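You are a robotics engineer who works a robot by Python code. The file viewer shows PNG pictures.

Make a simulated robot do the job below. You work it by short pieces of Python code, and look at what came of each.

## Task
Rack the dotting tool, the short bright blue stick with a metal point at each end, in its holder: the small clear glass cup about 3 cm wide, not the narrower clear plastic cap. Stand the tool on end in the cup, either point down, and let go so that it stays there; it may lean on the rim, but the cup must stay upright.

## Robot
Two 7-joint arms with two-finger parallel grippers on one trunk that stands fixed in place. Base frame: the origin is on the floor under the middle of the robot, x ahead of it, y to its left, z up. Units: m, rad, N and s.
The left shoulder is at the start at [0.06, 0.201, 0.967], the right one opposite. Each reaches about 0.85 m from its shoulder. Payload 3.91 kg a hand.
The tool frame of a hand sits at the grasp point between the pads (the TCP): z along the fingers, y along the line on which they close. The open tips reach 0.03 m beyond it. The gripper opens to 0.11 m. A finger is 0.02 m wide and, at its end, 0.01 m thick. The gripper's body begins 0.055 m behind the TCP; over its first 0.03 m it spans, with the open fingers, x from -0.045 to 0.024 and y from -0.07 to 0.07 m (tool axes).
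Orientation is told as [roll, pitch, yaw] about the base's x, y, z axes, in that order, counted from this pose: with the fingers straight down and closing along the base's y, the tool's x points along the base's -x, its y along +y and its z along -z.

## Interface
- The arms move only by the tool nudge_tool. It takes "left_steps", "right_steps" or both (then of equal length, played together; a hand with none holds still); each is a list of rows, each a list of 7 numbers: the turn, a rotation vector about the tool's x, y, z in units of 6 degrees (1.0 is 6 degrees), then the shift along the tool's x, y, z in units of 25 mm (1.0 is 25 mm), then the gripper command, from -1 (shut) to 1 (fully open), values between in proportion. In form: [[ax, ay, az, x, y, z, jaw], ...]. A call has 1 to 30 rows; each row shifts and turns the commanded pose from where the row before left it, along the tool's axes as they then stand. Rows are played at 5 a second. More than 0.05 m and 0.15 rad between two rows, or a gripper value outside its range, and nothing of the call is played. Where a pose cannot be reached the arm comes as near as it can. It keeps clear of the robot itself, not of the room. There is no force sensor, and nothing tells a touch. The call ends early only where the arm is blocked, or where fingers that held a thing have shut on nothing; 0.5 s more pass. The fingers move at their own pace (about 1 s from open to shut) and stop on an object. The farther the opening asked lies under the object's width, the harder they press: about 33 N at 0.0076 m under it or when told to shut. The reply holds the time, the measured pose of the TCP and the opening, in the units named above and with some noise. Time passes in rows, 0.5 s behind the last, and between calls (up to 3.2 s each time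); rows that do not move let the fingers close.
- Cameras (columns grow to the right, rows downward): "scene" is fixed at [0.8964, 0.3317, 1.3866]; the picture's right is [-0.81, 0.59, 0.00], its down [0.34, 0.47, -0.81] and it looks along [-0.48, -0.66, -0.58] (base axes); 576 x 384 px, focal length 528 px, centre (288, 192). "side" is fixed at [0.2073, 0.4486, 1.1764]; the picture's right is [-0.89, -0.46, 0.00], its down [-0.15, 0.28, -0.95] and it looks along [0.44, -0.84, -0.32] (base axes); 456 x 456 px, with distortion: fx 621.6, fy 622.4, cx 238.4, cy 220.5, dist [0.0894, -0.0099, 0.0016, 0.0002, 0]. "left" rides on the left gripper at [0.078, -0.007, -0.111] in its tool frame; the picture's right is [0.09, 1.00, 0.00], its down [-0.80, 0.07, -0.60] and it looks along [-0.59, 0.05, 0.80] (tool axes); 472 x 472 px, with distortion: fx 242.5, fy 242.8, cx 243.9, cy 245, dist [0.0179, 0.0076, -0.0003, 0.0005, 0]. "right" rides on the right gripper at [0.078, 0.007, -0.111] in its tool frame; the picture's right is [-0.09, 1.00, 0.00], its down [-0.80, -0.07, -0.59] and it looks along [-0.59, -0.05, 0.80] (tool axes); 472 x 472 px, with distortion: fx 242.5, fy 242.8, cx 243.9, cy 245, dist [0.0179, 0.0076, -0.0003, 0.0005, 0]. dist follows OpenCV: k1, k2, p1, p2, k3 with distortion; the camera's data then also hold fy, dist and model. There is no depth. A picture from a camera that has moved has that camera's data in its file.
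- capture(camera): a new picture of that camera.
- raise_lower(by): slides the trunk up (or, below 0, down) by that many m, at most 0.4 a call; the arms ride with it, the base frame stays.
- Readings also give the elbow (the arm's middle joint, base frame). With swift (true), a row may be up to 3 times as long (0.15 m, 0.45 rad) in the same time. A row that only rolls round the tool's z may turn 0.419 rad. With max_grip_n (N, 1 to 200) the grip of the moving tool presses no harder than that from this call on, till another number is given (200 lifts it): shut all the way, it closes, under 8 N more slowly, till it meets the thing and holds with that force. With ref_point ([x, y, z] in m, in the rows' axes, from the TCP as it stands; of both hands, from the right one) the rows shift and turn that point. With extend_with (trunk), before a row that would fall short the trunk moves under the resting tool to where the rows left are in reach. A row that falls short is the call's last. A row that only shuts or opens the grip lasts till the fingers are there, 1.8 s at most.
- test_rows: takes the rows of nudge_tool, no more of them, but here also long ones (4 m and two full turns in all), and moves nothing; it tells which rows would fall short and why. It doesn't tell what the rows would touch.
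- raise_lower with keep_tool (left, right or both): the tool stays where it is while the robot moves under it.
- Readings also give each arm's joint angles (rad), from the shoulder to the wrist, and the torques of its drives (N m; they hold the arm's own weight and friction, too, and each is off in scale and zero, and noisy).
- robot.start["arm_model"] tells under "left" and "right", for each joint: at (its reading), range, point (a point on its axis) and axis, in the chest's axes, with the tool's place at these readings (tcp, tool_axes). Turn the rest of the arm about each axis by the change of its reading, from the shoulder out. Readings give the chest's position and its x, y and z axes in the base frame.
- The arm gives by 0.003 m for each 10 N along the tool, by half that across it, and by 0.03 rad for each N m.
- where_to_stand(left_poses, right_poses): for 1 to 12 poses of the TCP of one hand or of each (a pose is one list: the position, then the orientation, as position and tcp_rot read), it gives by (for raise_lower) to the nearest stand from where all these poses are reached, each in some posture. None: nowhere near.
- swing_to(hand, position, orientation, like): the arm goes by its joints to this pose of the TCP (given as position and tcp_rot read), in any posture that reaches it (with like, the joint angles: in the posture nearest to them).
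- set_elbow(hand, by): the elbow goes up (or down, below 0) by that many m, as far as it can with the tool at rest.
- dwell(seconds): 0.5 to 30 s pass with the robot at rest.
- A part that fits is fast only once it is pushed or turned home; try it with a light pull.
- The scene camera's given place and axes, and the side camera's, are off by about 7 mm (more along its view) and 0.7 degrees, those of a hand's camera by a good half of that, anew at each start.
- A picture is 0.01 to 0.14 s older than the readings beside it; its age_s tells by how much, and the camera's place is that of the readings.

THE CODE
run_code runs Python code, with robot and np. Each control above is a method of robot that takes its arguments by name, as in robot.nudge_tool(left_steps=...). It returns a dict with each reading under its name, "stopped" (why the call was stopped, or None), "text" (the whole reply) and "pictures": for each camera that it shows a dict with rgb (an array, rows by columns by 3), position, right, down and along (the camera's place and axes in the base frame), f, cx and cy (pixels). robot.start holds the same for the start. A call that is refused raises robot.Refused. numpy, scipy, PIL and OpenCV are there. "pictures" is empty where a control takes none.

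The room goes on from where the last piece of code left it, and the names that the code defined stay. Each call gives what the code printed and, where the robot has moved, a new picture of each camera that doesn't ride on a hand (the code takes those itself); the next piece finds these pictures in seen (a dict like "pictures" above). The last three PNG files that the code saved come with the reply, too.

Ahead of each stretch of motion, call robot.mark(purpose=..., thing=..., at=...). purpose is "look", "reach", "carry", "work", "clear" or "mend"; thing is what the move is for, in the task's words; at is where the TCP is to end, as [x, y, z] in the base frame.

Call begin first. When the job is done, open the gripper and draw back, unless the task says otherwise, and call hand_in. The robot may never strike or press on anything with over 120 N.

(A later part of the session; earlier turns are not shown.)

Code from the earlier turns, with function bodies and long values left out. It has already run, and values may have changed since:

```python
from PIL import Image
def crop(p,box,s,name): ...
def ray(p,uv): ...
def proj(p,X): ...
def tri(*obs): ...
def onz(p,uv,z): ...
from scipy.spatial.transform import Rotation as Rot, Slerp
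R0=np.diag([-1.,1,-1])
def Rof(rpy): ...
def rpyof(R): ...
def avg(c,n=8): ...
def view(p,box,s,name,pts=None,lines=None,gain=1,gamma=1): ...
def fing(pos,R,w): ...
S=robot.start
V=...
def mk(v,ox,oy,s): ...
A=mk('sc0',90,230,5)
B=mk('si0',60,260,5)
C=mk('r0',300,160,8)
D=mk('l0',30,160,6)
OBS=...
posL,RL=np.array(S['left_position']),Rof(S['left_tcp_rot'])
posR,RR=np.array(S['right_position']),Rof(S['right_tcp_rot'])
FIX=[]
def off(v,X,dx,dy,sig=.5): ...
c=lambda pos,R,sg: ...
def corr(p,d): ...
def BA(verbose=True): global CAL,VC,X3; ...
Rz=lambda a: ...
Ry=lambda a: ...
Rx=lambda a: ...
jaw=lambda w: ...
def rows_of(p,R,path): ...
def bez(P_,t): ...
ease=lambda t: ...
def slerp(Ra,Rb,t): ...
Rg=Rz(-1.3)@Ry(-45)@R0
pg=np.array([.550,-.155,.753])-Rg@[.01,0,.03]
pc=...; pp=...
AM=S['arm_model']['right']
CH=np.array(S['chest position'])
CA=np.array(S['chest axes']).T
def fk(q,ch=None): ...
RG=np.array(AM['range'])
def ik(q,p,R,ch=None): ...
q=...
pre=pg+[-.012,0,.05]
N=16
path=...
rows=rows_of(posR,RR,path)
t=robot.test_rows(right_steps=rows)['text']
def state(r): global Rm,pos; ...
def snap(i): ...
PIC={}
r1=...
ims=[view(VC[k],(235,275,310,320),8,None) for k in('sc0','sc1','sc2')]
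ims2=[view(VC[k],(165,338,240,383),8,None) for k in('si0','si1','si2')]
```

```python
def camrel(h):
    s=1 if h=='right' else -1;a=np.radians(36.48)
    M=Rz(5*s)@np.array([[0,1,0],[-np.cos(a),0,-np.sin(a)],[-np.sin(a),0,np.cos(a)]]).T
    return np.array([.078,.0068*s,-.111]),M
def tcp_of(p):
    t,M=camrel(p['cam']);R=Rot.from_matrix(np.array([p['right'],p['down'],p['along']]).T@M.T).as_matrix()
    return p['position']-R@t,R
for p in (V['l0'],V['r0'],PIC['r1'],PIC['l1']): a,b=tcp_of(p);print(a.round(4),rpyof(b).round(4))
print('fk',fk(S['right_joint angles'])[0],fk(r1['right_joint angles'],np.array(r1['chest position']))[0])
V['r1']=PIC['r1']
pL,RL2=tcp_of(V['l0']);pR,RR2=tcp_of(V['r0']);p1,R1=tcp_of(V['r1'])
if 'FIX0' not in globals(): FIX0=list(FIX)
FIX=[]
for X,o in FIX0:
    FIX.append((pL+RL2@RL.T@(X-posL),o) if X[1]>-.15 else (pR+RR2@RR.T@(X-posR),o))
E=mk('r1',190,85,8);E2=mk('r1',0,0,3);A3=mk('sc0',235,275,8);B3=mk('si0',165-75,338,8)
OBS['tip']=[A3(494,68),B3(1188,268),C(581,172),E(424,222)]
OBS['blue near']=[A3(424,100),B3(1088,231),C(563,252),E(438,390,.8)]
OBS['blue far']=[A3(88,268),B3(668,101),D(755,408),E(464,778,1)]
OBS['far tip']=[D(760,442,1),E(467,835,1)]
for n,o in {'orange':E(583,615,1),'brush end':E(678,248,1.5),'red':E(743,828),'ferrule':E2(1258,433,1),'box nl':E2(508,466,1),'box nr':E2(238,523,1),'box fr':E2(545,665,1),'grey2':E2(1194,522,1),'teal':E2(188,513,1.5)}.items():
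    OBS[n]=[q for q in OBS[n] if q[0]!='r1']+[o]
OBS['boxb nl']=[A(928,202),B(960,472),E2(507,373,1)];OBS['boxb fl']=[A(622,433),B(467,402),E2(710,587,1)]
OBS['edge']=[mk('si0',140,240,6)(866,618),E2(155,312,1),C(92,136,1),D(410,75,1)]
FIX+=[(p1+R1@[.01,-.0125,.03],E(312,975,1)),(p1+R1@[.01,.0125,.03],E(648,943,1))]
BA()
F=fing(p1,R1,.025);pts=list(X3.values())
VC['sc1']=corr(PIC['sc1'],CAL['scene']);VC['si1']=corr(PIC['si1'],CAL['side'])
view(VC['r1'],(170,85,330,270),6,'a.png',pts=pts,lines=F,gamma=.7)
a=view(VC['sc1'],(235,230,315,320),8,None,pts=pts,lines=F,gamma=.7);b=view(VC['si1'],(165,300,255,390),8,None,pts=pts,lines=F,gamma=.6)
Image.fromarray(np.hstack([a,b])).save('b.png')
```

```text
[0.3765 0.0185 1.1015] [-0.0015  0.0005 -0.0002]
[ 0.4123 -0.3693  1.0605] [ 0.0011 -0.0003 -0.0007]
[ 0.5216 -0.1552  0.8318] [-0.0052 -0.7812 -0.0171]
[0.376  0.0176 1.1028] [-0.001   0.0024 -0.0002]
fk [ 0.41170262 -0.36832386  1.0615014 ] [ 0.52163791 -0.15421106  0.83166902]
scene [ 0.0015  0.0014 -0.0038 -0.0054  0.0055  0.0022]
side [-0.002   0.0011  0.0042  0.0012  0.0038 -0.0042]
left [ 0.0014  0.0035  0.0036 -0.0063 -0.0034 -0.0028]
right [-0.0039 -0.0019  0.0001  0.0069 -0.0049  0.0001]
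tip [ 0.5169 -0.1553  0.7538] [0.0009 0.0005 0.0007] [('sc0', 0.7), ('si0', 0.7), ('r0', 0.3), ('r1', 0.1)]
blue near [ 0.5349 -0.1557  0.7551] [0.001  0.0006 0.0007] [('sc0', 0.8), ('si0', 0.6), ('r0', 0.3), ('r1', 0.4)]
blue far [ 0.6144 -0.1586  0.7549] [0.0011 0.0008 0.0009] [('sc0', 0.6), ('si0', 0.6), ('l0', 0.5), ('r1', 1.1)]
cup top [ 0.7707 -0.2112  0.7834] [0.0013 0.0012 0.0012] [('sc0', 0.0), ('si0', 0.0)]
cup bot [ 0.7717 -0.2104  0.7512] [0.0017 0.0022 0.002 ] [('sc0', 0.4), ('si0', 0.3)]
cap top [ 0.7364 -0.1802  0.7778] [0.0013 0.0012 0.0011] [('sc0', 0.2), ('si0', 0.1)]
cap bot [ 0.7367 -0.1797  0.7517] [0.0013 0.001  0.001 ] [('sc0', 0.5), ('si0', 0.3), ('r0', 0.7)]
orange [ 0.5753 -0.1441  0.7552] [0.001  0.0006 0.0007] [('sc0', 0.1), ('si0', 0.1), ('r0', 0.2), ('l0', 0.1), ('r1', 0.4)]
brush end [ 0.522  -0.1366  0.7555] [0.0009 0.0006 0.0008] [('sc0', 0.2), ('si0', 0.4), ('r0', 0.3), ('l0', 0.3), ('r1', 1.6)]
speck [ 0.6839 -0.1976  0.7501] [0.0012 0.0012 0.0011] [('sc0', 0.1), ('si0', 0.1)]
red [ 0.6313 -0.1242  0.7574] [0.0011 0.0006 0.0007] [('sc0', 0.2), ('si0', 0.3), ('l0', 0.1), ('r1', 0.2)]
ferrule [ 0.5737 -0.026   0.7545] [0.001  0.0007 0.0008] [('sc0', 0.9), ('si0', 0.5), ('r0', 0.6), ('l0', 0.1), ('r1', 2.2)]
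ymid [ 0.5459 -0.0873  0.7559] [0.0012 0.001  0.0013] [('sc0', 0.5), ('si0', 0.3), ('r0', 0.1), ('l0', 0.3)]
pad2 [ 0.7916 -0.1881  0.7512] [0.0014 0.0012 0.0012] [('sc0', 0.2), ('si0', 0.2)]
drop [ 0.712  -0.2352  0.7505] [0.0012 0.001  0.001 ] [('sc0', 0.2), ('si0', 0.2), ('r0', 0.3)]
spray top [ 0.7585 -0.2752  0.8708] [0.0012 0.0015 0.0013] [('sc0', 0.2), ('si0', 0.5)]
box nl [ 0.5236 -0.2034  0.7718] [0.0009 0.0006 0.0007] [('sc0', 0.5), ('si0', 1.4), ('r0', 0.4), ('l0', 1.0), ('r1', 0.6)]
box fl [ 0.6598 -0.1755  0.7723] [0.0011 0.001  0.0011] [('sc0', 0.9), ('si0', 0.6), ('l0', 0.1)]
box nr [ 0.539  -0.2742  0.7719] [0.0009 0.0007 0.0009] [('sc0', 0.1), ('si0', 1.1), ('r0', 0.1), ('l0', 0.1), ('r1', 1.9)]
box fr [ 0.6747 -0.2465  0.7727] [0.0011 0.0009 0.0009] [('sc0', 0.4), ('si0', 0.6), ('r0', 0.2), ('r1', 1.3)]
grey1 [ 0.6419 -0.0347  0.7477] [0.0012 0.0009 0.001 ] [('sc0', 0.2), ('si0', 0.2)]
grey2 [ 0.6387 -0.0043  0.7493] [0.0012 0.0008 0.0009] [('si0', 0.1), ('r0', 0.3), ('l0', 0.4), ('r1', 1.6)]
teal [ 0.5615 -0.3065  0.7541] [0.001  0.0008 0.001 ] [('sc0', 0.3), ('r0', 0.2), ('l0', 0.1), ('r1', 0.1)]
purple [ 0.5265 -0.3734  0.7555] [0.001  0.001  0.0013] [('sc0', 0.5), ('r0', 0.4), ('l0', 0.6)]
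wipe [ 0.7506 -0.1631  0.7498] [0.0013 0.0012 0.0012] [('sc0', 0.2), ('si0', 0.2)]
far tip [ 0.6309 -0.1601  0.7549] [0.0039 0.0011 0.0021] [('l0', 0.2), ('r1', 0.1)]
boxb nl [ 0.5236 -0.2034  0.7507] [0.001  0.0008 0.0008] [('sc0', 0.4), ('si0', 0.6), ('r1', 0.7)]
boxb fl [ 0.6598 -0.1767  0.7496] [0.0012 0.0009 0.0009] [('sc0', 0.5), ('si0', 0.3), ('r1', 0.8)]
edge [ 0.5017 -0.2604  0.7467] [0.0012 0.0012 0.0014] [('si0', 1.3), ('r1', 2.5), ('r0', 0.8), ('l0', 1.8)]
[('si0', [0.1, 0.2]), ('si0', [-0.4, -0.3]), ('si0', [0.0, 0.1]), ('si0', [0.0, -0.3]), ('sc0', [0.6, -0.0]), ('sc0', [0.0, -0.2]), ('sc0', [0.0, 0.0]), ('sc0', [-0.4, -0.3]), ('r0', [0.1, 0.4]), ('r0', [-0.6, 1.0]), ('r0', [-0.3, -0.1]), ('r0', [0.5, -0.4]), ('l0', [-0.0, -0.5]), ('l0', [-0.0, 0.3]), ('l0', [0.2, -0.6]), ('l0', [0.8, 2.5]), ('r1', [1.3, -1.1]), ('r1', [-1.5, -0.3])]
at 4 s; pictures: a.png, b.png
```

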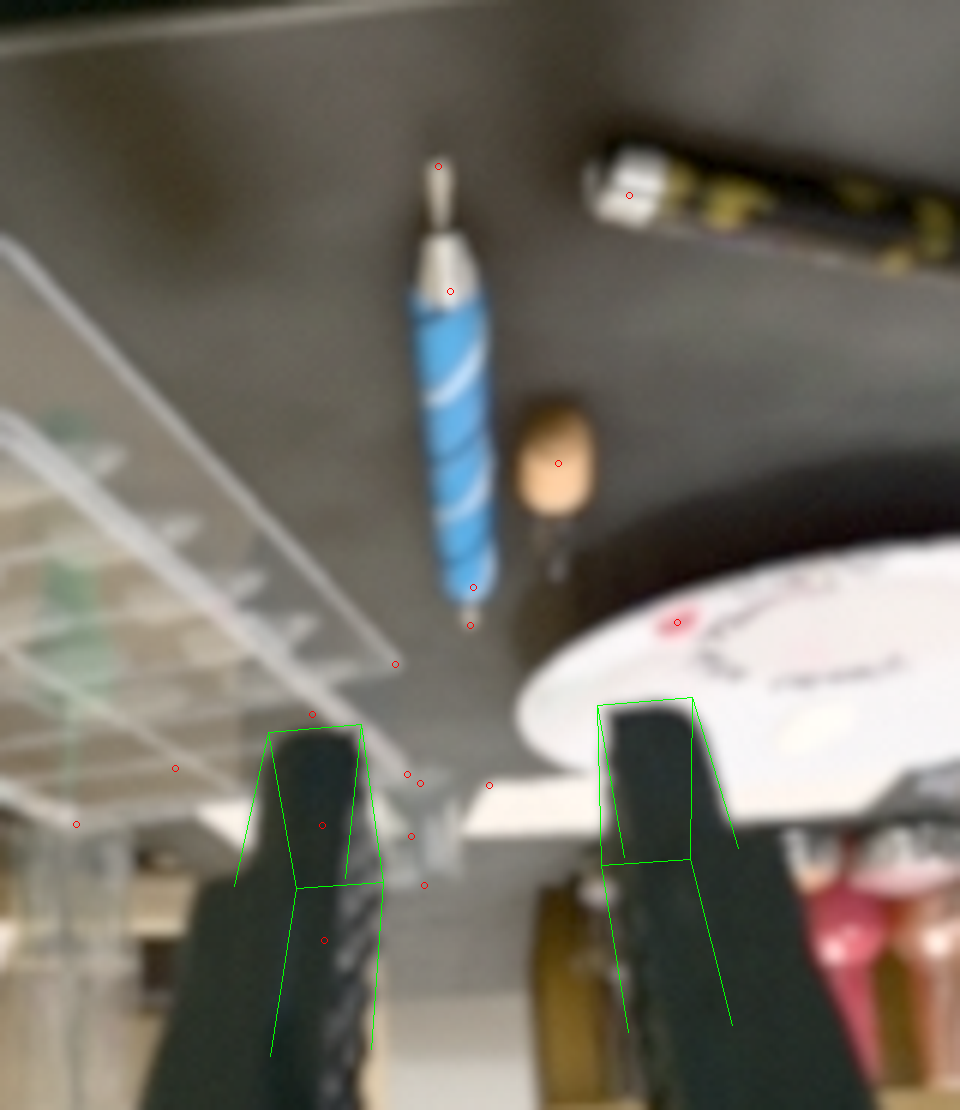

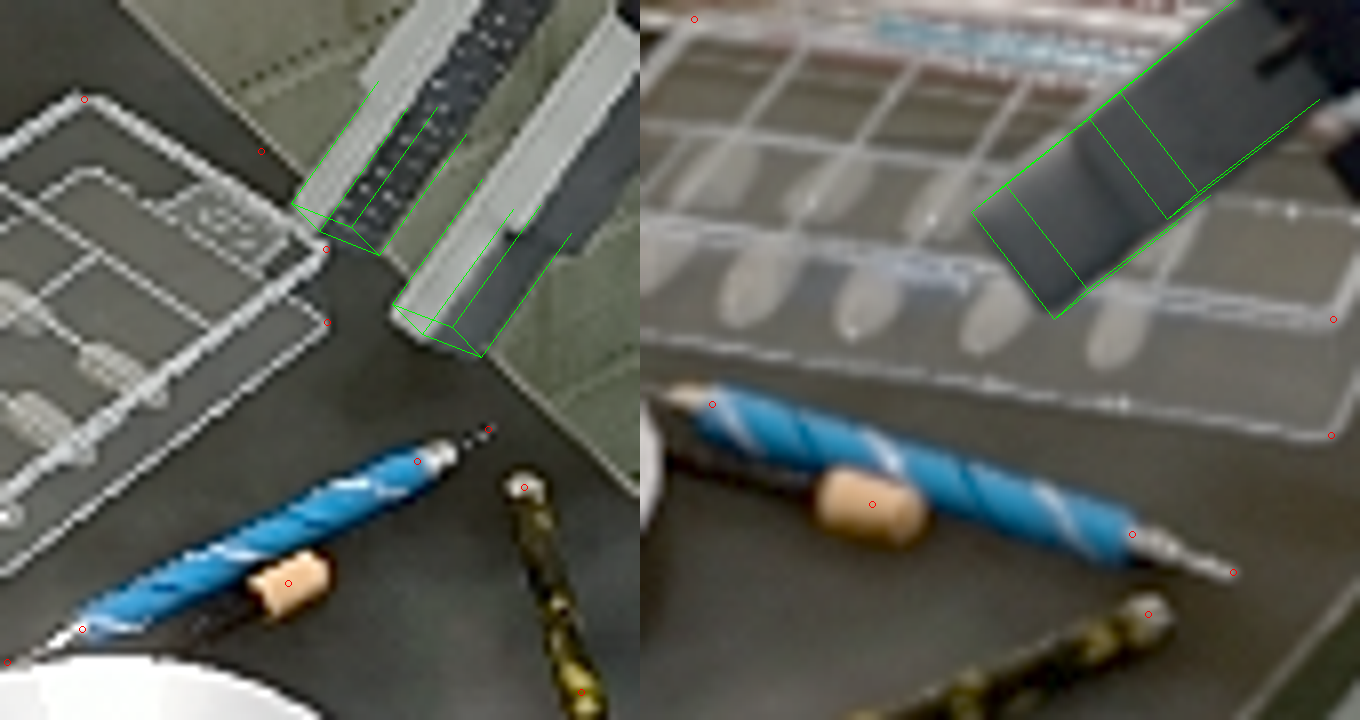

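```python
Rg=Rz(-2.1)@Ry(-45)@R0
pg=np.array([.5485,-.1562,.7508])-Rg@[.01,0,.03]
N=7
path=[(bez([p1,pg+[0,0,.02],pg],ease(i/N)),slerp(R1,Rg,ease(i/(N-2))),jaw(.026)) for i in range(1,N+1)]
robot.mark(purpose='reach',thing='dotting tool',at=[float(x) for x in pg])
r2=robot.nudge_tool(right_steps=rows_of(p1,R1,path));state(r2)
snap(3);p3,R3=tcp_of(PIC['r3']);print(pg,p3,rpyof(R3),p3+R3@[.01,0,.03],fk(r2['right_joint angles'],np.array(r2['chest position']))[0])
F=fing(p3,R3,.025)
view(VC['r3'],(190,150,320,270),8,'a.png',pts=pts,lines=F,gamma=.6)
a=view(VC['sc3'],(235,250,315,330),8,None,pts=pts,lines=F,gamma=.7);b=view(VC['si3'],(165,310,255,390),8,None,pts=pts,lines=F,gamma=.6)
Image.fromarray(np.hstack([a,b])).save('b.png')
```

```text
{'stopped': None, 'time': 5.9, 'right_position': [0.5368, -0.1544, 0.7785], 'right_tcp_rot': [0.001, -0.791, -0.038], 'right_gripper_width': 0.0246, 'right_joint angles': [-0.777, 1.035, -0.845, 2.059, -0.197, -0.442, 0.602], 'right_joint torques': [-4.91, -12.39, -2.83, -2.87, 0.21, -0.79, -0.02], 'right_elbow': [0.2681, -0.0711, 1.2018], "right joints allow a turn about the tool's z of": [5.236, 0.0], 'chest position': [0.0018, 0.0001, 0.9666]}
[ 0.53436736 -0.15568178  0.77908427] [ 0.53425475 -0.1542986   0.77770417] [-3.64826056e-04 -7.93152038e-01 -3.85932347e-02] [ 0.54860465 -0.15486364  0.7495304 ] [ 0.53534367 -0.15372711  0.77914162]
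at 6 s; pictures: scene, side, a.png, b.png
```

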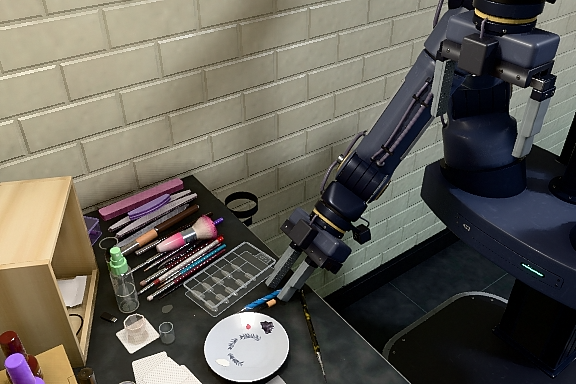

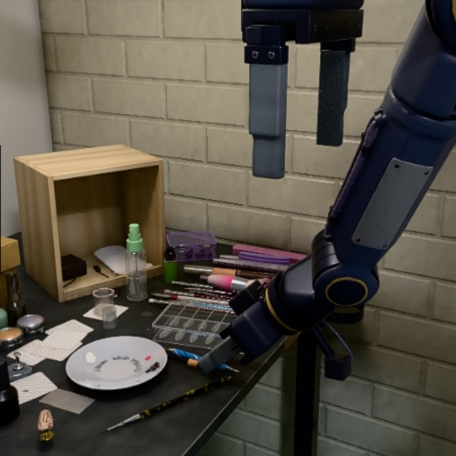

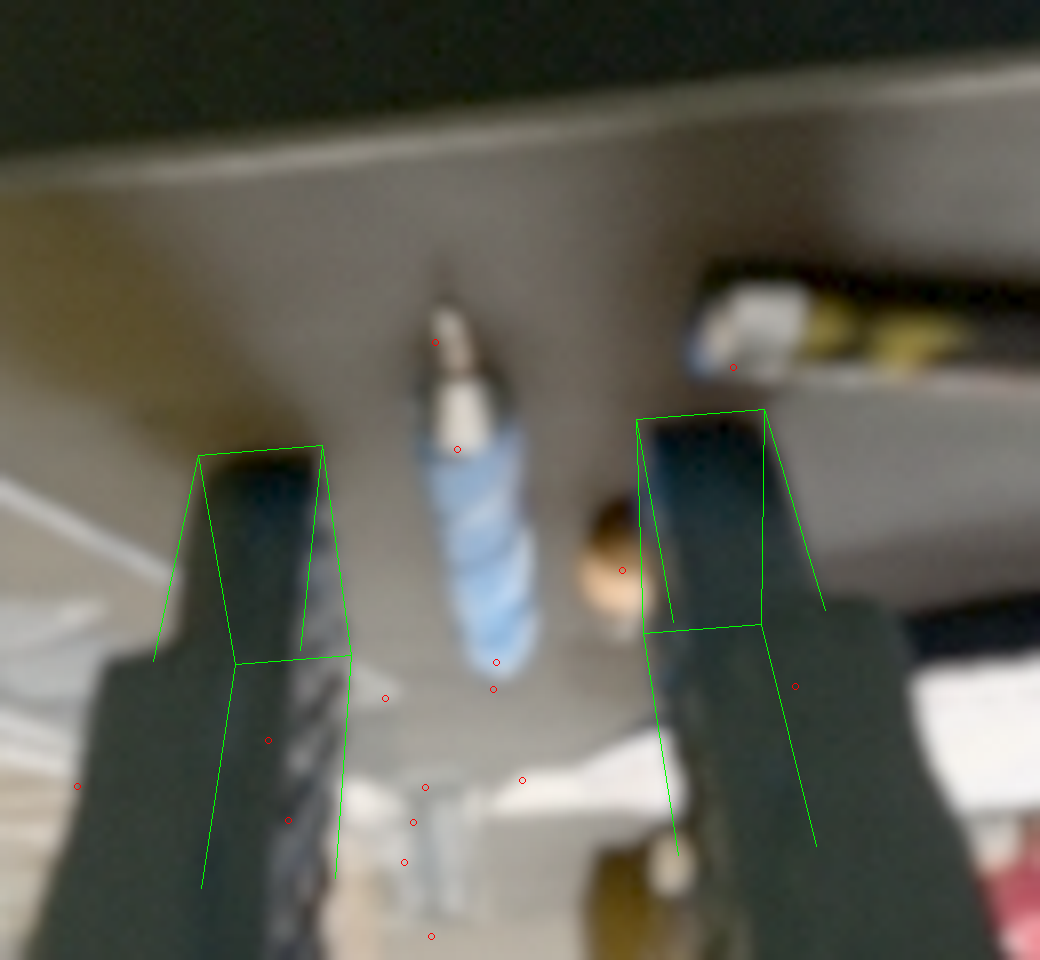

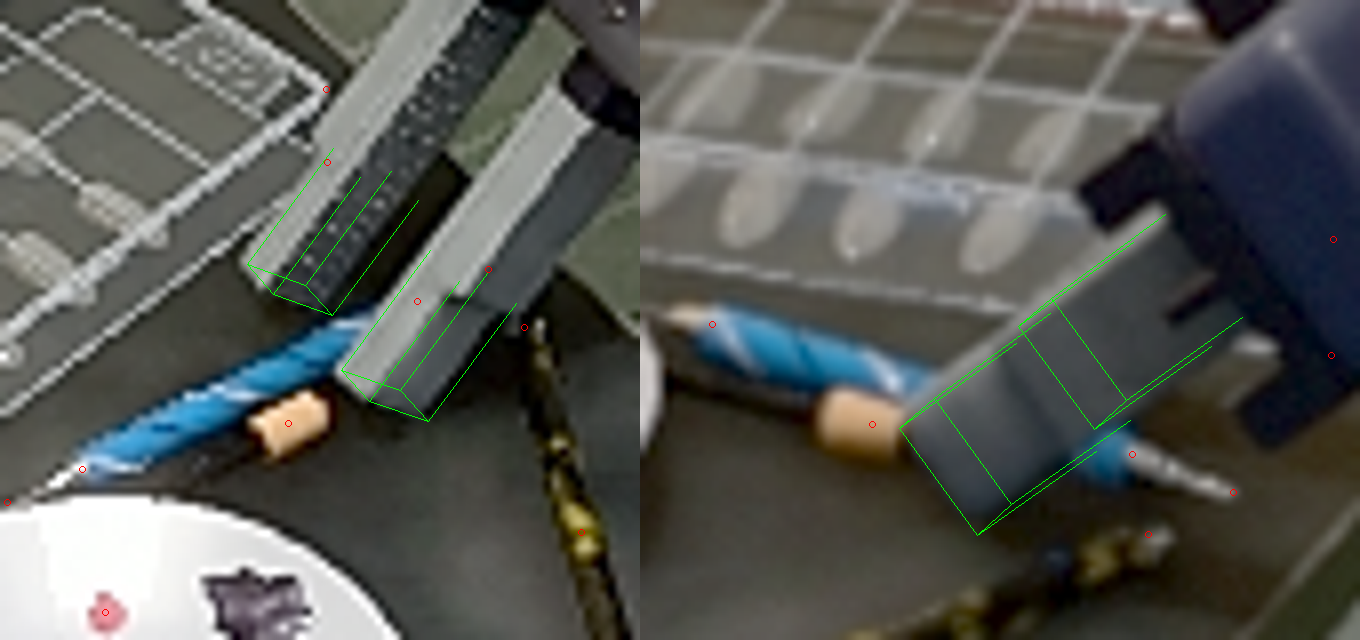

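```python
pg2=pg+[0,0,-.0006]
r3=robot.nudge_tool(right_steps=rows_of(pg,Rg,[(pg2,Rg,jaw(.026)),(pg2,Rg,-1)]),max_grip_n=16);state(r3)
snap(4)
view(VC['r4'],(190,150,320,270),8,'a.png',gamma=.6)
a=view(VC['sc4'],(235,250,315,330),8,None,pts=pts,gamma=.7);b=view(VC['si4'],(165,310,255,390),8,None,pts=pts,gamma=.6)
Image.fromarray(np.hstack([a,b])).save('b.png')
```

```text
{'stopped': None, 'time': 7.4, 'right_position': [0.5373, -0.1543, 0.7783], 'right_tcp_rot': [-0.001, -0.792, -0.036], 'right_gripper_width': 0.0063, 'right_joint angles': [-0.775, 1.035, -0.843, 2.056, -0.199, -0.438, 0.6], 'right_joint torques': [-4.65, -11.82, -2.43, -2.7, 0.04, -0.43, -0.04], 'right_elbow': [0.2658, -0.0716, 1.198], "right joints allow a turn about the tool's z of": [5.236, 0.0], 'chest position': [0.0017, 0.0001, 0.9666]}
at 7 s; pictures: scene, side, a.png, b.png
```

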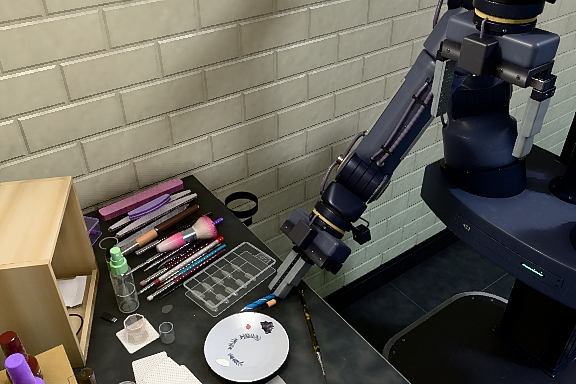

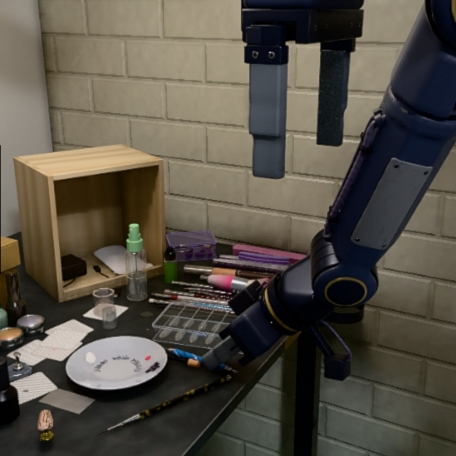

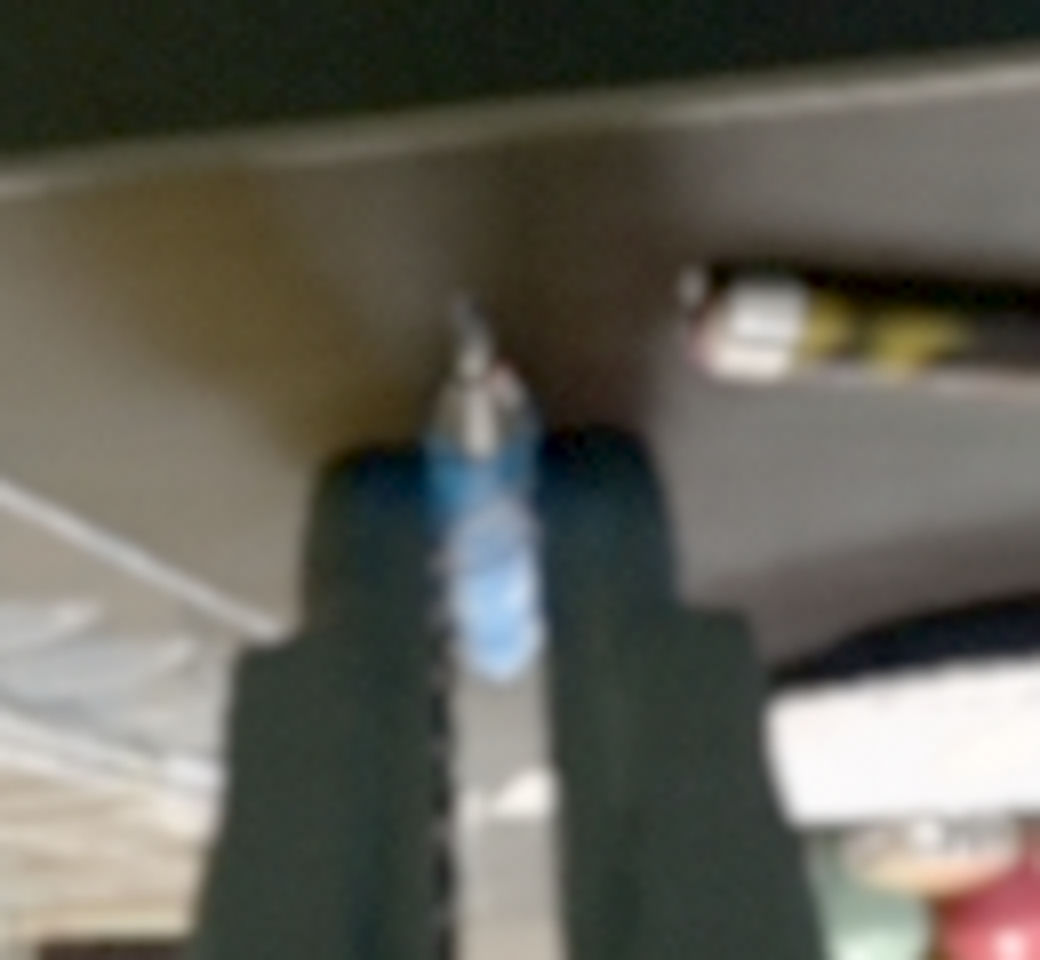

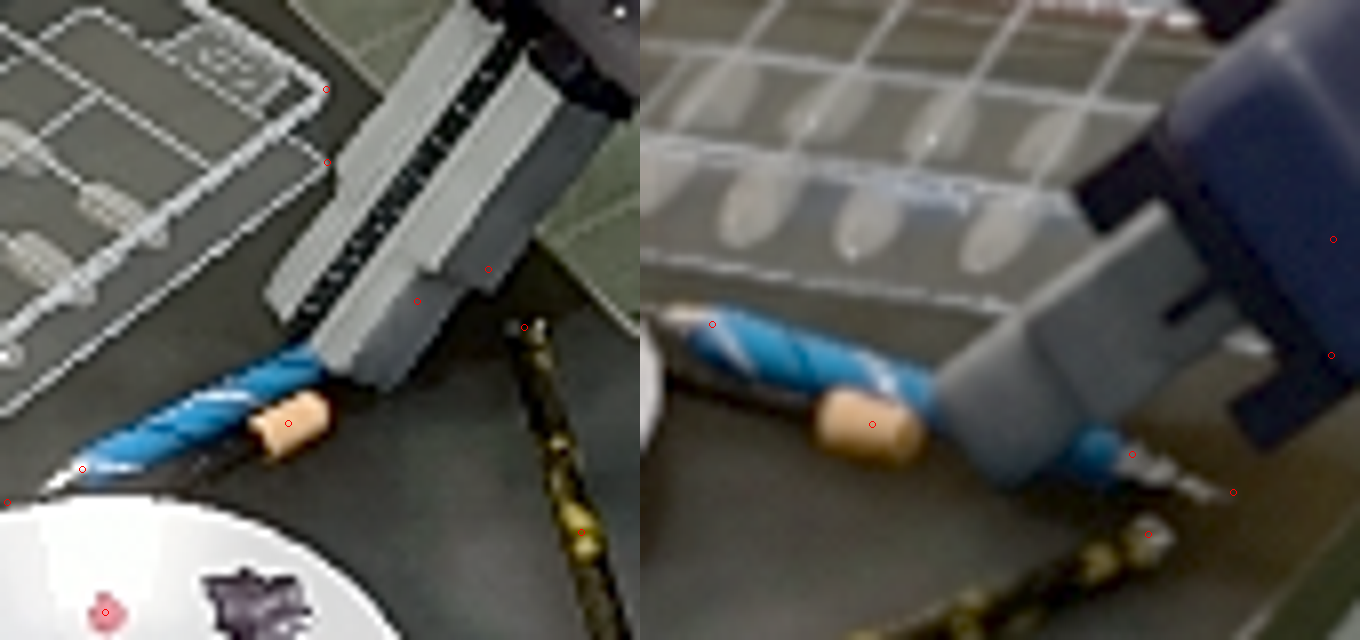

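```python
pcur=np.array([.5362,-.1548,.7784]);Rcur=Rof([0,-.790,-.037])
pl=pcur+[.008,-.002,.06]
N=6
path=[(bez([pcur,pcur+[0,0,.04],pl],ease(i/N)),Rcur,-1) for i in range(1,N+1)]
robot.mark(purpose='carry',thing='dotting tool',at=[.745,-.21,.855])
r4=robot.nudge_tool(right_steps=rows_of(pcur,Rcur,path));state(r4)
snap(5);p5,R5=tcp_of(PIC['r5']);print(pl,p5,rpyof(R5))
view(VC['r5'],(190,150,320,270),8,'a.png',gamma=.6)
a=view(VC['sc5'],(230,225,320,305),8,None,gamma=.7,lines=fing(pl,Rcur,.0063));b=view(VC['si5'],(152,275,242,355),8,None,gamma=.6,lines=fing(pl,Rcur,.0063))
Image.fromarray(np.hstack([a,b])).save('b.png')
sc=dict(VC['sc0'],rgb=np.mean([VC[k]['rgb'] for k in('sc0','sc1','sc3','sc4','sc5')],0));si=dict(VC['si0'],rgb=np.mean([VC[k]['rgb'] for k in('si0','si1','si3','si4','si5')],0))
a=view(sc,(113,305,161,355),14,None);b=view(si,(80,280,128,330),14,None)
Image.fromarray(np.hstack([a,b])).save('c.png')
```

```text
{'stopped': None, 'time': 8.9, 'right_position': [0.5442, -0.1569, 0.8378], 'right_tcp_rot': [-0.001, -0.79, -0.036], 'right_gripper_width': 0.0063, 'right_joint angles': [-0.833, 0.84, -0.874, 2.04, -0.264, -0.25, 0.56], 'right_joint torques': [-5.22, -10.77, -2.41, -4.12, 0.06, -0.69, -0.06], 'right_elbow': [0.2304, -0.1029, 1.2436], "right joints allow a turn about the tool's z of": [5.411, -5.236], 'chest position': [0.0017, 0.0, 0.9666]}
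[ 0.5442 -0.1568  0.8384] [ 0.54137292 -0.15550751  0.83892019] [ 0.00133932 -0.78884706 -0.03860352]
at 9 s; pictures: scene, side, a.png, b.png, c.png
```

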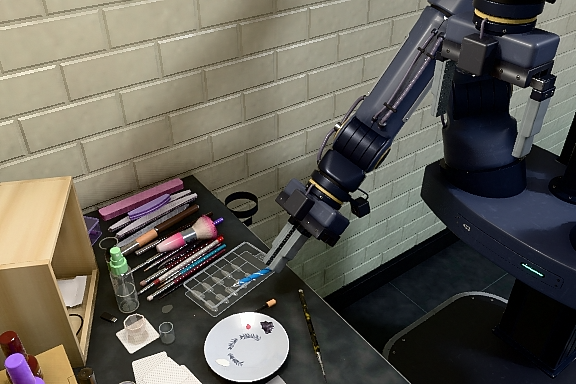

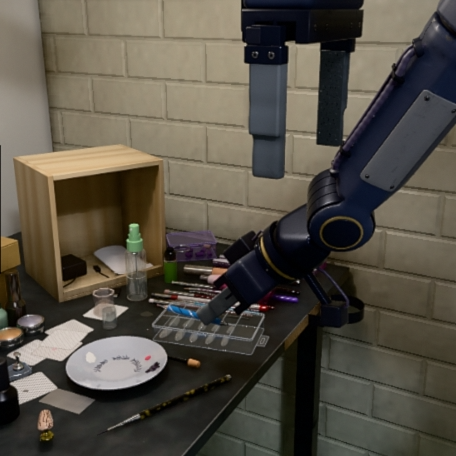

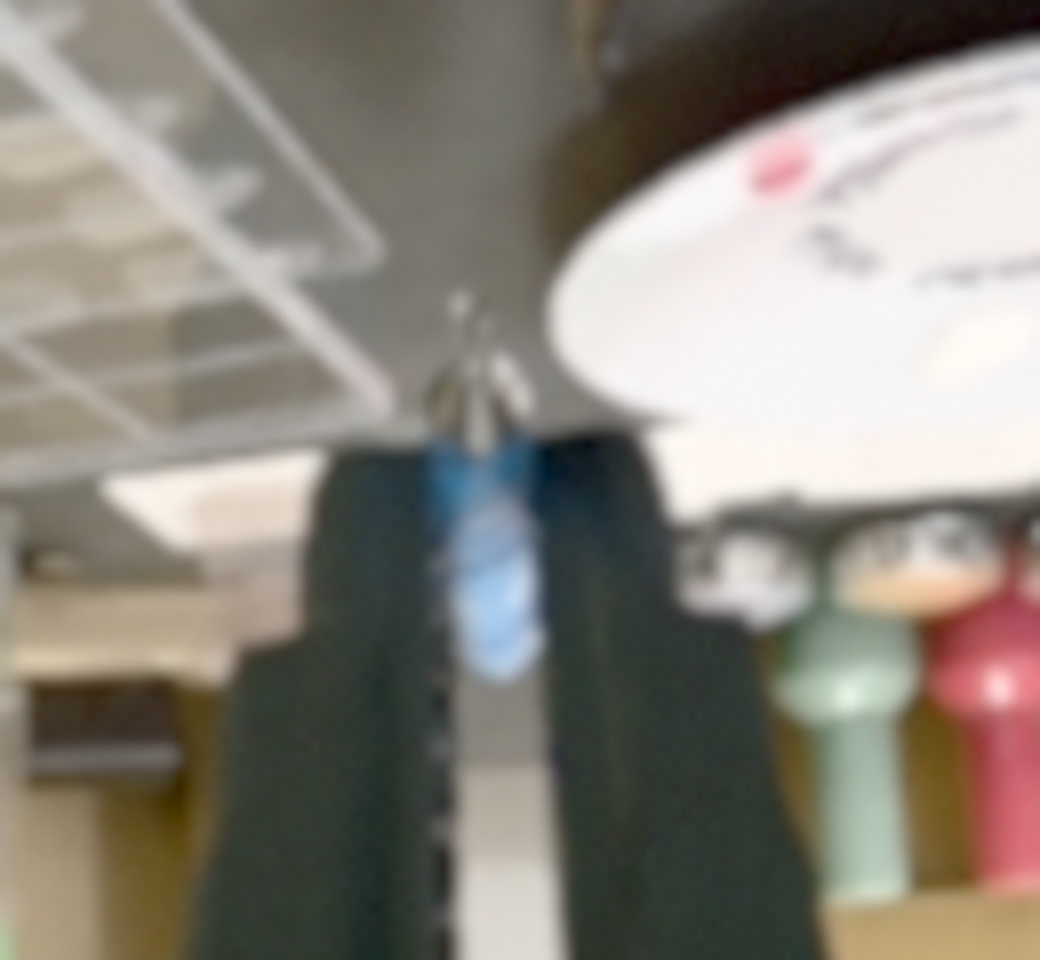

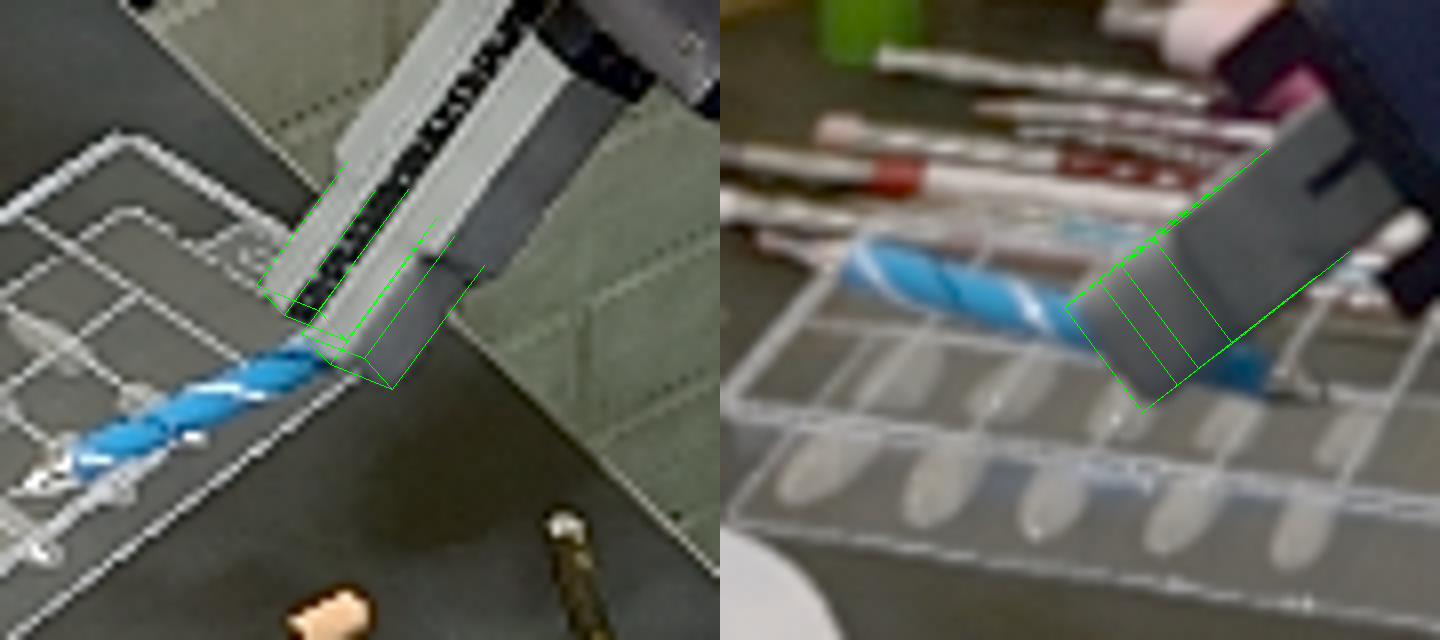

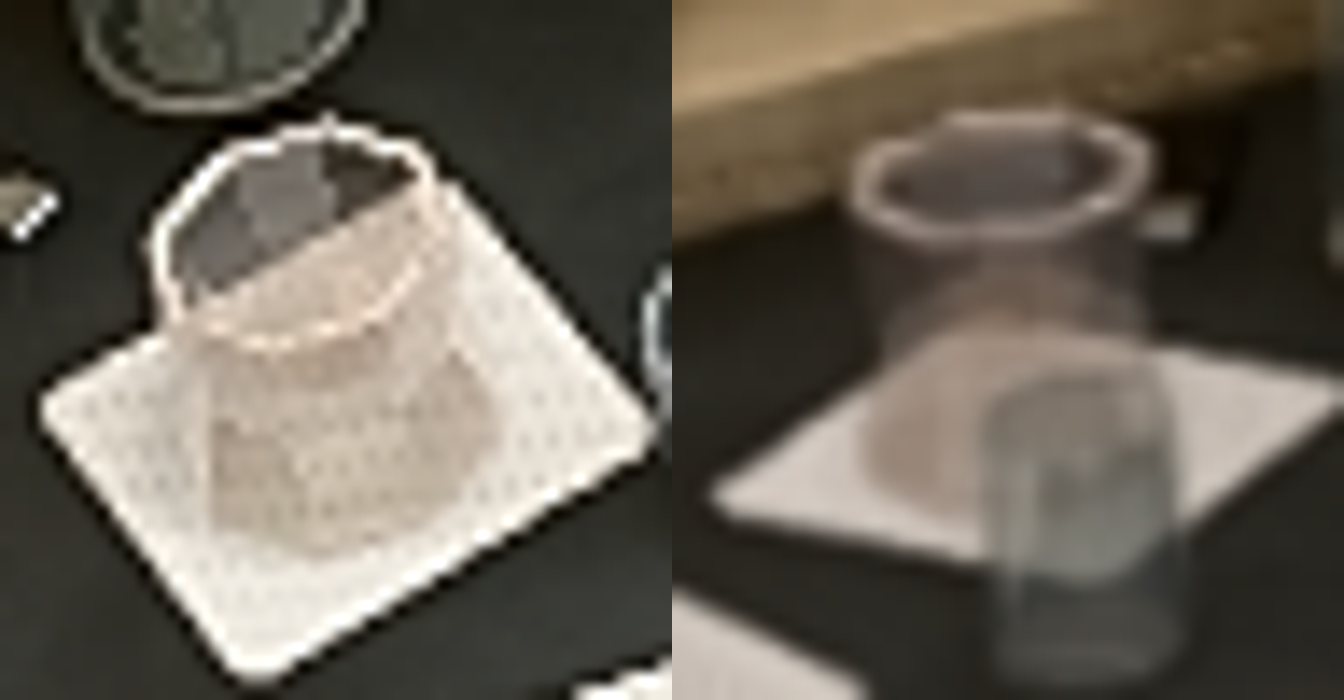

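```python
ft=tri((VC['sc5'],(230+12/8,225+492/8)),(VC['si5'],(152+40/8,275+238/8)));bf=tri((VC['sc5'],(230+72/8,225+463/8)),(VC['si5'],(152+125/8,275+256/8)))
print(ft,bf,Rcur.T@(ft[0]-pl),Rcur.T@(bf[0]-pl))
cup=tri((sc,(113+298/14,305+237/14)),(si,(80+(1004-672)/14,280+177/14)));print(cup);cup=cup[0]
def circ(c,r,z): t=np.linspace(0,2*np.pi,41);return np.c_[c[0]+r*np.cos(t),c[1]+r*np.sin(t),np.full(41,z)]
def stretch(p,lo,hi): return dict(p,rgb=np.clip((np.asarray(p['rgb'],float)-lo)/(hi-lo),0,1)*255)
L=[circ(cup,.0155,cup[2]),circ(cup,.0155,.7512),circ(cup,.009,.766)]
a=view(stretch(sc,140,240),(118,308,154,350),18,None);b=view(stretch(si,30,150),(86,282,122,324),18,None)
Image.fromarray(np.hstack([a,b])).save('a.png')
a=view(stretch(sc,140,240),(118,308,154,350),18,None,lines=L);b=view(stretch(si,30,150),(86,282,122,324),18,None,lines=L)
Image.fromarray(np.hstack([a,b])).save('b.png')
a=view(stretch(VC['r5'],40,230),(198,198,246,240),14,None);b=view(stretch(VC['r5'],40,230),(198,198,246,240),14,None,lines=L)
Image.fromarray(np.hstack([a,b])).save('c.png')
```

```text
(array([ 0.6365, -0.1565,  0.8177]), [0.0011, 0.0011]) (array([ 0.6223, -0.1587,  0.816 ]), [0.0003, 0.0003]) [-0.05020834  0.00371412  0.08008245] [-0.03907025  0.00099034  0.07125668]
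(array([ 0.7712, -0.2125,  0.7818]), [0.0, 0.0])
at 9 s; pictures: a.png, b.png, c.png
```

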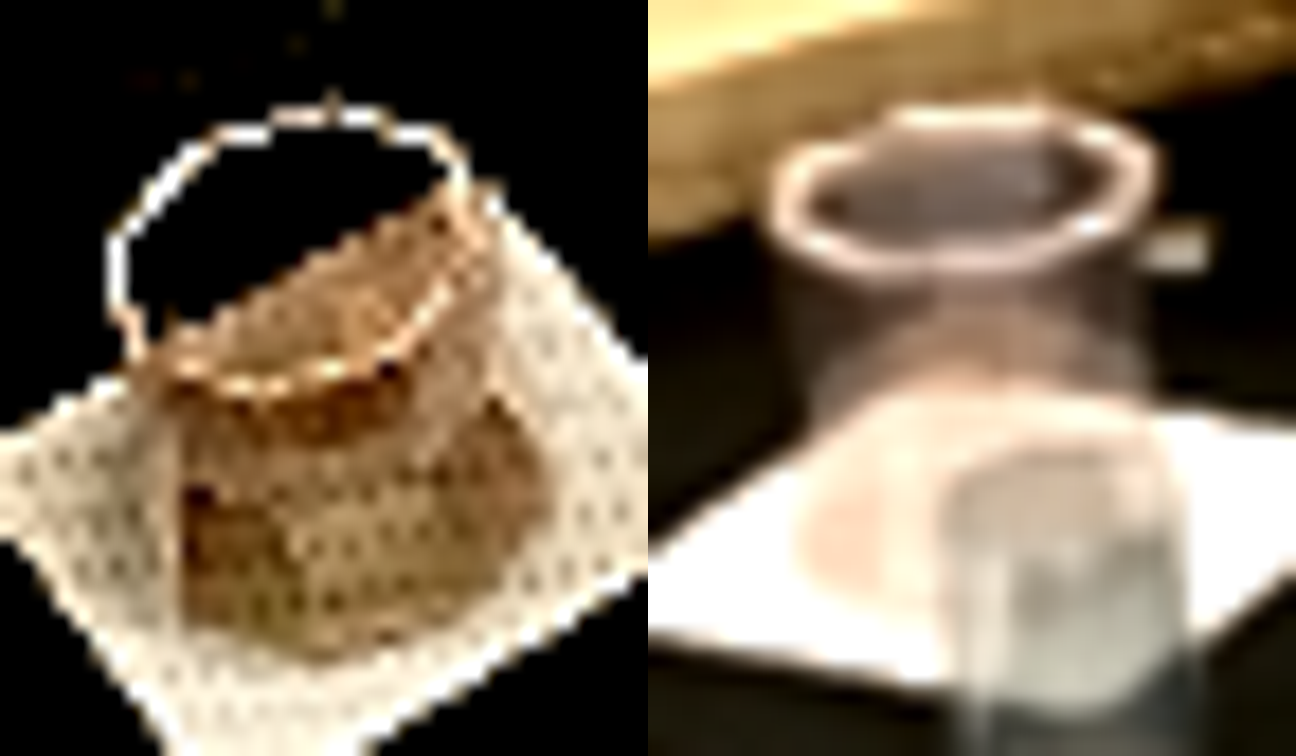

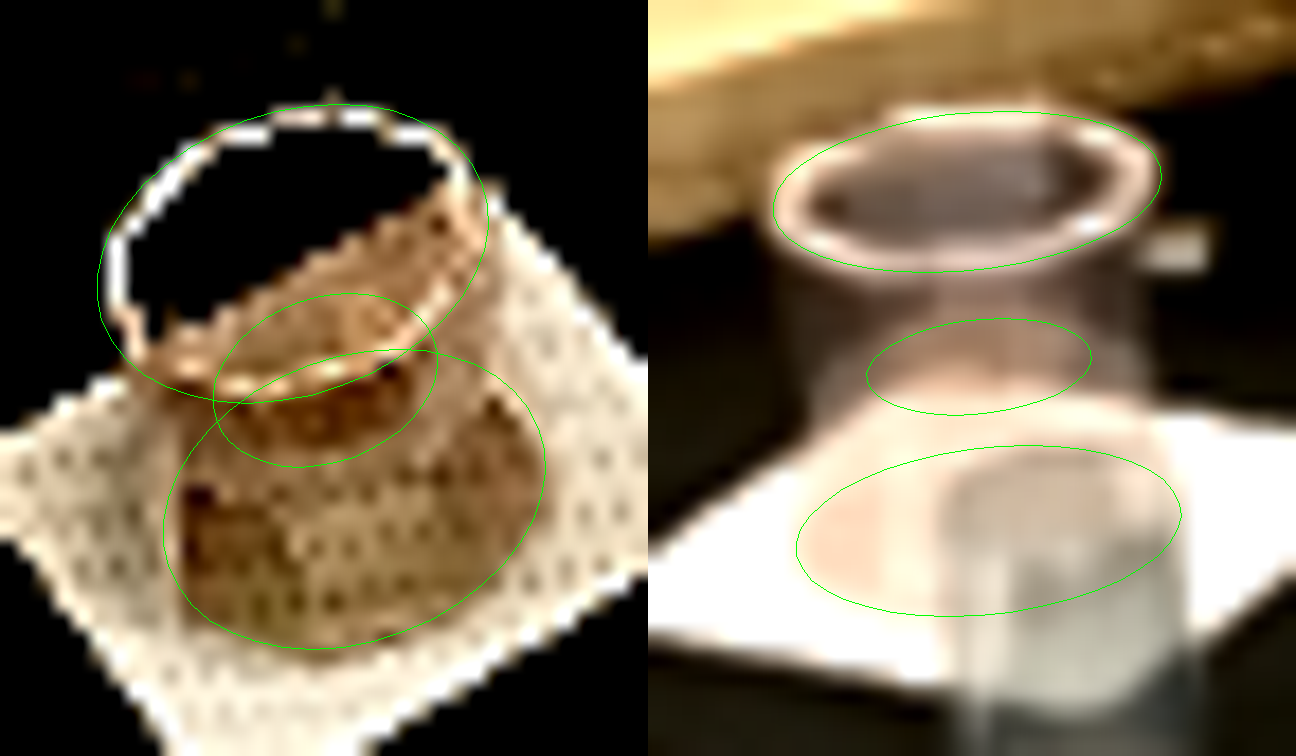

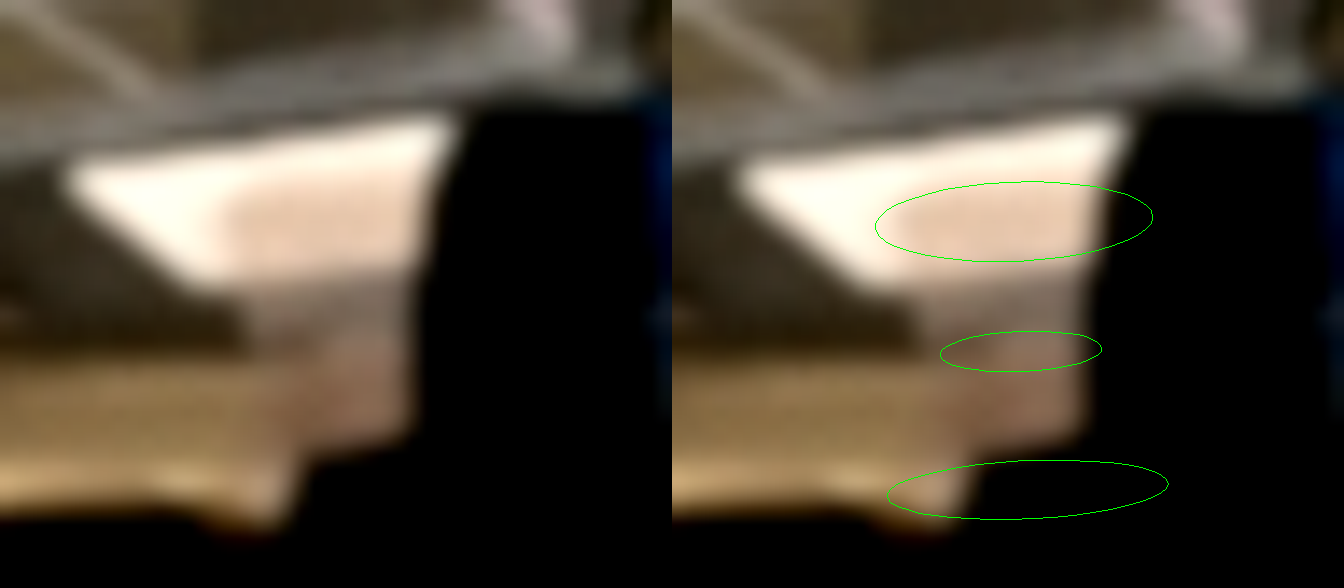

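```python
tipT=np.array([-.052,0,.084])
def trap(t,a=.15):
    t=np.clip(t,0,1);v=1/(1-a)
    return v*t*t/(2*a) if t<a else (1-v*(1-t)**2/(2*a) if t>1-a else v*(t-a/2))
Rl=lambda lean,yaw=0:Rz(yaw)@Ry(-45-lean)@R0@Rz(180)
pcur=np.array([.5435,-.1565,.8383])
ph=np.array([.707,-.208,.803])-Rl(14)@tipT
N=26
def carry(sg):
    out=[]
    for i in range(1,N+1):
        s=trap(i/N)
        out.append((bez([pcur,pcur+[.02,-.015,.05],ph],s),Rz(-2.1*(1-s))@Ry(-45.25-13.75*s)@R0@Rz(sg*180*s),-1))
    return out
for sg in(1,-1):
    path=carry(sg);rows=rows_of(pcur,Rcur,path)
    ext=[(np.array(t)-Rl(l)@tipT,Rl(l),-1) for t,l in(([.768,-.212,.795],14),([.772,-.212,.767],14),([.778,-.212,.768],46))]
    print(sg,np.linalg.norm(np.array(rows)[:,:3],axis=1).max()*np.radians(6),min((p+R@tipT)[2] for p,R,j in path),robot.test_rows(right_steps=rows_of(pcur,Rcur,path+ext))['text'])
    q=np.array(r4['right_joint angles'])
    for i,(p,R,j) in enumerate(path+ext):
        q,n=ik(q,p,R)
        if i%5==0 or i>25: print(p.round(3),(p+R@tipT).round(3),q.round(2),round(n,4),fk(q)[2][5].round(3))
```

```text
1 0.14168324677639224 0.8026398296363052 every row is in reach
[ 0.544 -0.157  0.839] [ 0.64  -0.161  0.817] [-0.82  0.84 -0.87  2.04 -0.26 -0.25  0.57] 0.0 [ 0.398 -0.151  0.983]
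[ 0.553 -0.163  0.855] [ 0.644 -0.194  0.831] [-0.76  0.76 -0.79  2.03 -0.03 -0.25  0.82] 0.0 [ 0.402 -0.158  0.993]
[ 0.573 -0.172  0.871] [ 0.646 -0.224  0.83 ] [-0.61  0.68 -0.63  1.98  0.24 -0.28  1.15] 0.0 [ 0.414 -0.169  1.001]
[ 0.601 -0.184  0.883] [ 0.655 -0.232  0.816] [-0.38  0.64 -0.39  1.91  0.43 -0.32  1.53] 0.0 [ 0.435 -0.182  1.003]
[ 0.636 -0.198  0.889] [ 0.681 -0.22   0.804] [-0.12  0.65 -0.11  1.8   0.54 -0.36  1.98] 0.0 [ 0.464 -0.197  1.001]
[ 0.662 -0.208  0.891] [ 0.707 -0.208  0.803] [ 0.04  0.69  0.06  1.71  0.58 -0.38  2.26] 0.0 [ 0.486 -0.208  0.997]
[ 0.723 -0.212  0.883] [ 0.768 -0.212  0.795] [-0.02  0.83 -0.04  1.45  0.69 -0.25  2.19] 0.0 [ 0.547 -0.212  0.989]
[ 0.727 -0.212  0.855] [ 0.772 -0.212  0.767] [ 0.05  0.9   0.04  1.43  0.6  -0.3   2.22] 0.0 [ 0.551 -0.212  0.961]
[ 0.693 -0.212  0.819] [ 0.778 -0.212  0.768] [ 0.4   1.17  0.36  1.6  -0.28 -1.11  2.58] 0.0 [ 0.488 -0.212  0.815]
-1 0.14370331075895595 0.8026398296363052 every row is in reach
[ 0.544 -0.157  0.839] [ 0.64  -0.159  0.817] [-0.83  0.84 -0.87  2.04 -0.27 -0.25  0.55] 0.0 [ 0.398 -0.151  0.983]
[ 0.553 -0.163  0.855] [ 0.646 -0.137  0.831] [-0.89  0.89 -1.    2.03 -0.52 -0.3   0.28] 0.0 [ 0.402 -0.158  0.993]
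[ 0.573 -0.172  0.871] [ 0.648 -0.124  0.83 ] [-0.95  1.01 -1.18  1.98 -0.78 -0.43 -0.08] 0.0 [ 0.414 -0.169  1.001]
[ 0.601 -0.184  0.883] [ 0.657 -0.138  0.816] [-0.96  1.23 -1.38  1.91 -0.88 -0.63 -0.51] 0.0 [ 0.435 -0.182  1.003]
[ 0.636 -0.198  0.889] [ 0.681 -0.177  0.804] [-0.89  1.45 -1.57  1.8  -0.84 -0.82 -1.02] 0.0 [ 0.464 -0.197  1.001]
[ 0.662 -0.208  0.891] [ 0.707 -0.208  0.803] [-0.81  1.58 -1.68  1.71 -0.78 -0.91 -1.34] 0.0 [ 0.486 -0.208  0.996]
[ 0.723 -0.212  0.883] [ 0.768 -0.212  0.795] [-0.68  1.58 -1.66  1.45 -0.84 -0.8  -1.24] 0.0 [ 0.547 -0.212  0.988]
[ 0.727 -0.212  0.855] [ 0.772 -0.212  0.767] [-0.65  1.63 -1.64  1.43 -0.77 -0.78 -1.27] 0.0 [ 0.551 -0.212  0.96 ]
[ 0.693 -0.212  0.819] [ 0.778 -0.212  0.768] [-0.66  2.06 -1.63  1.6   0.46 -0.91 -1.85] 0.0001 [ 0.488 -0.212  0.815]
at 9 s; pictures: scene, side
```

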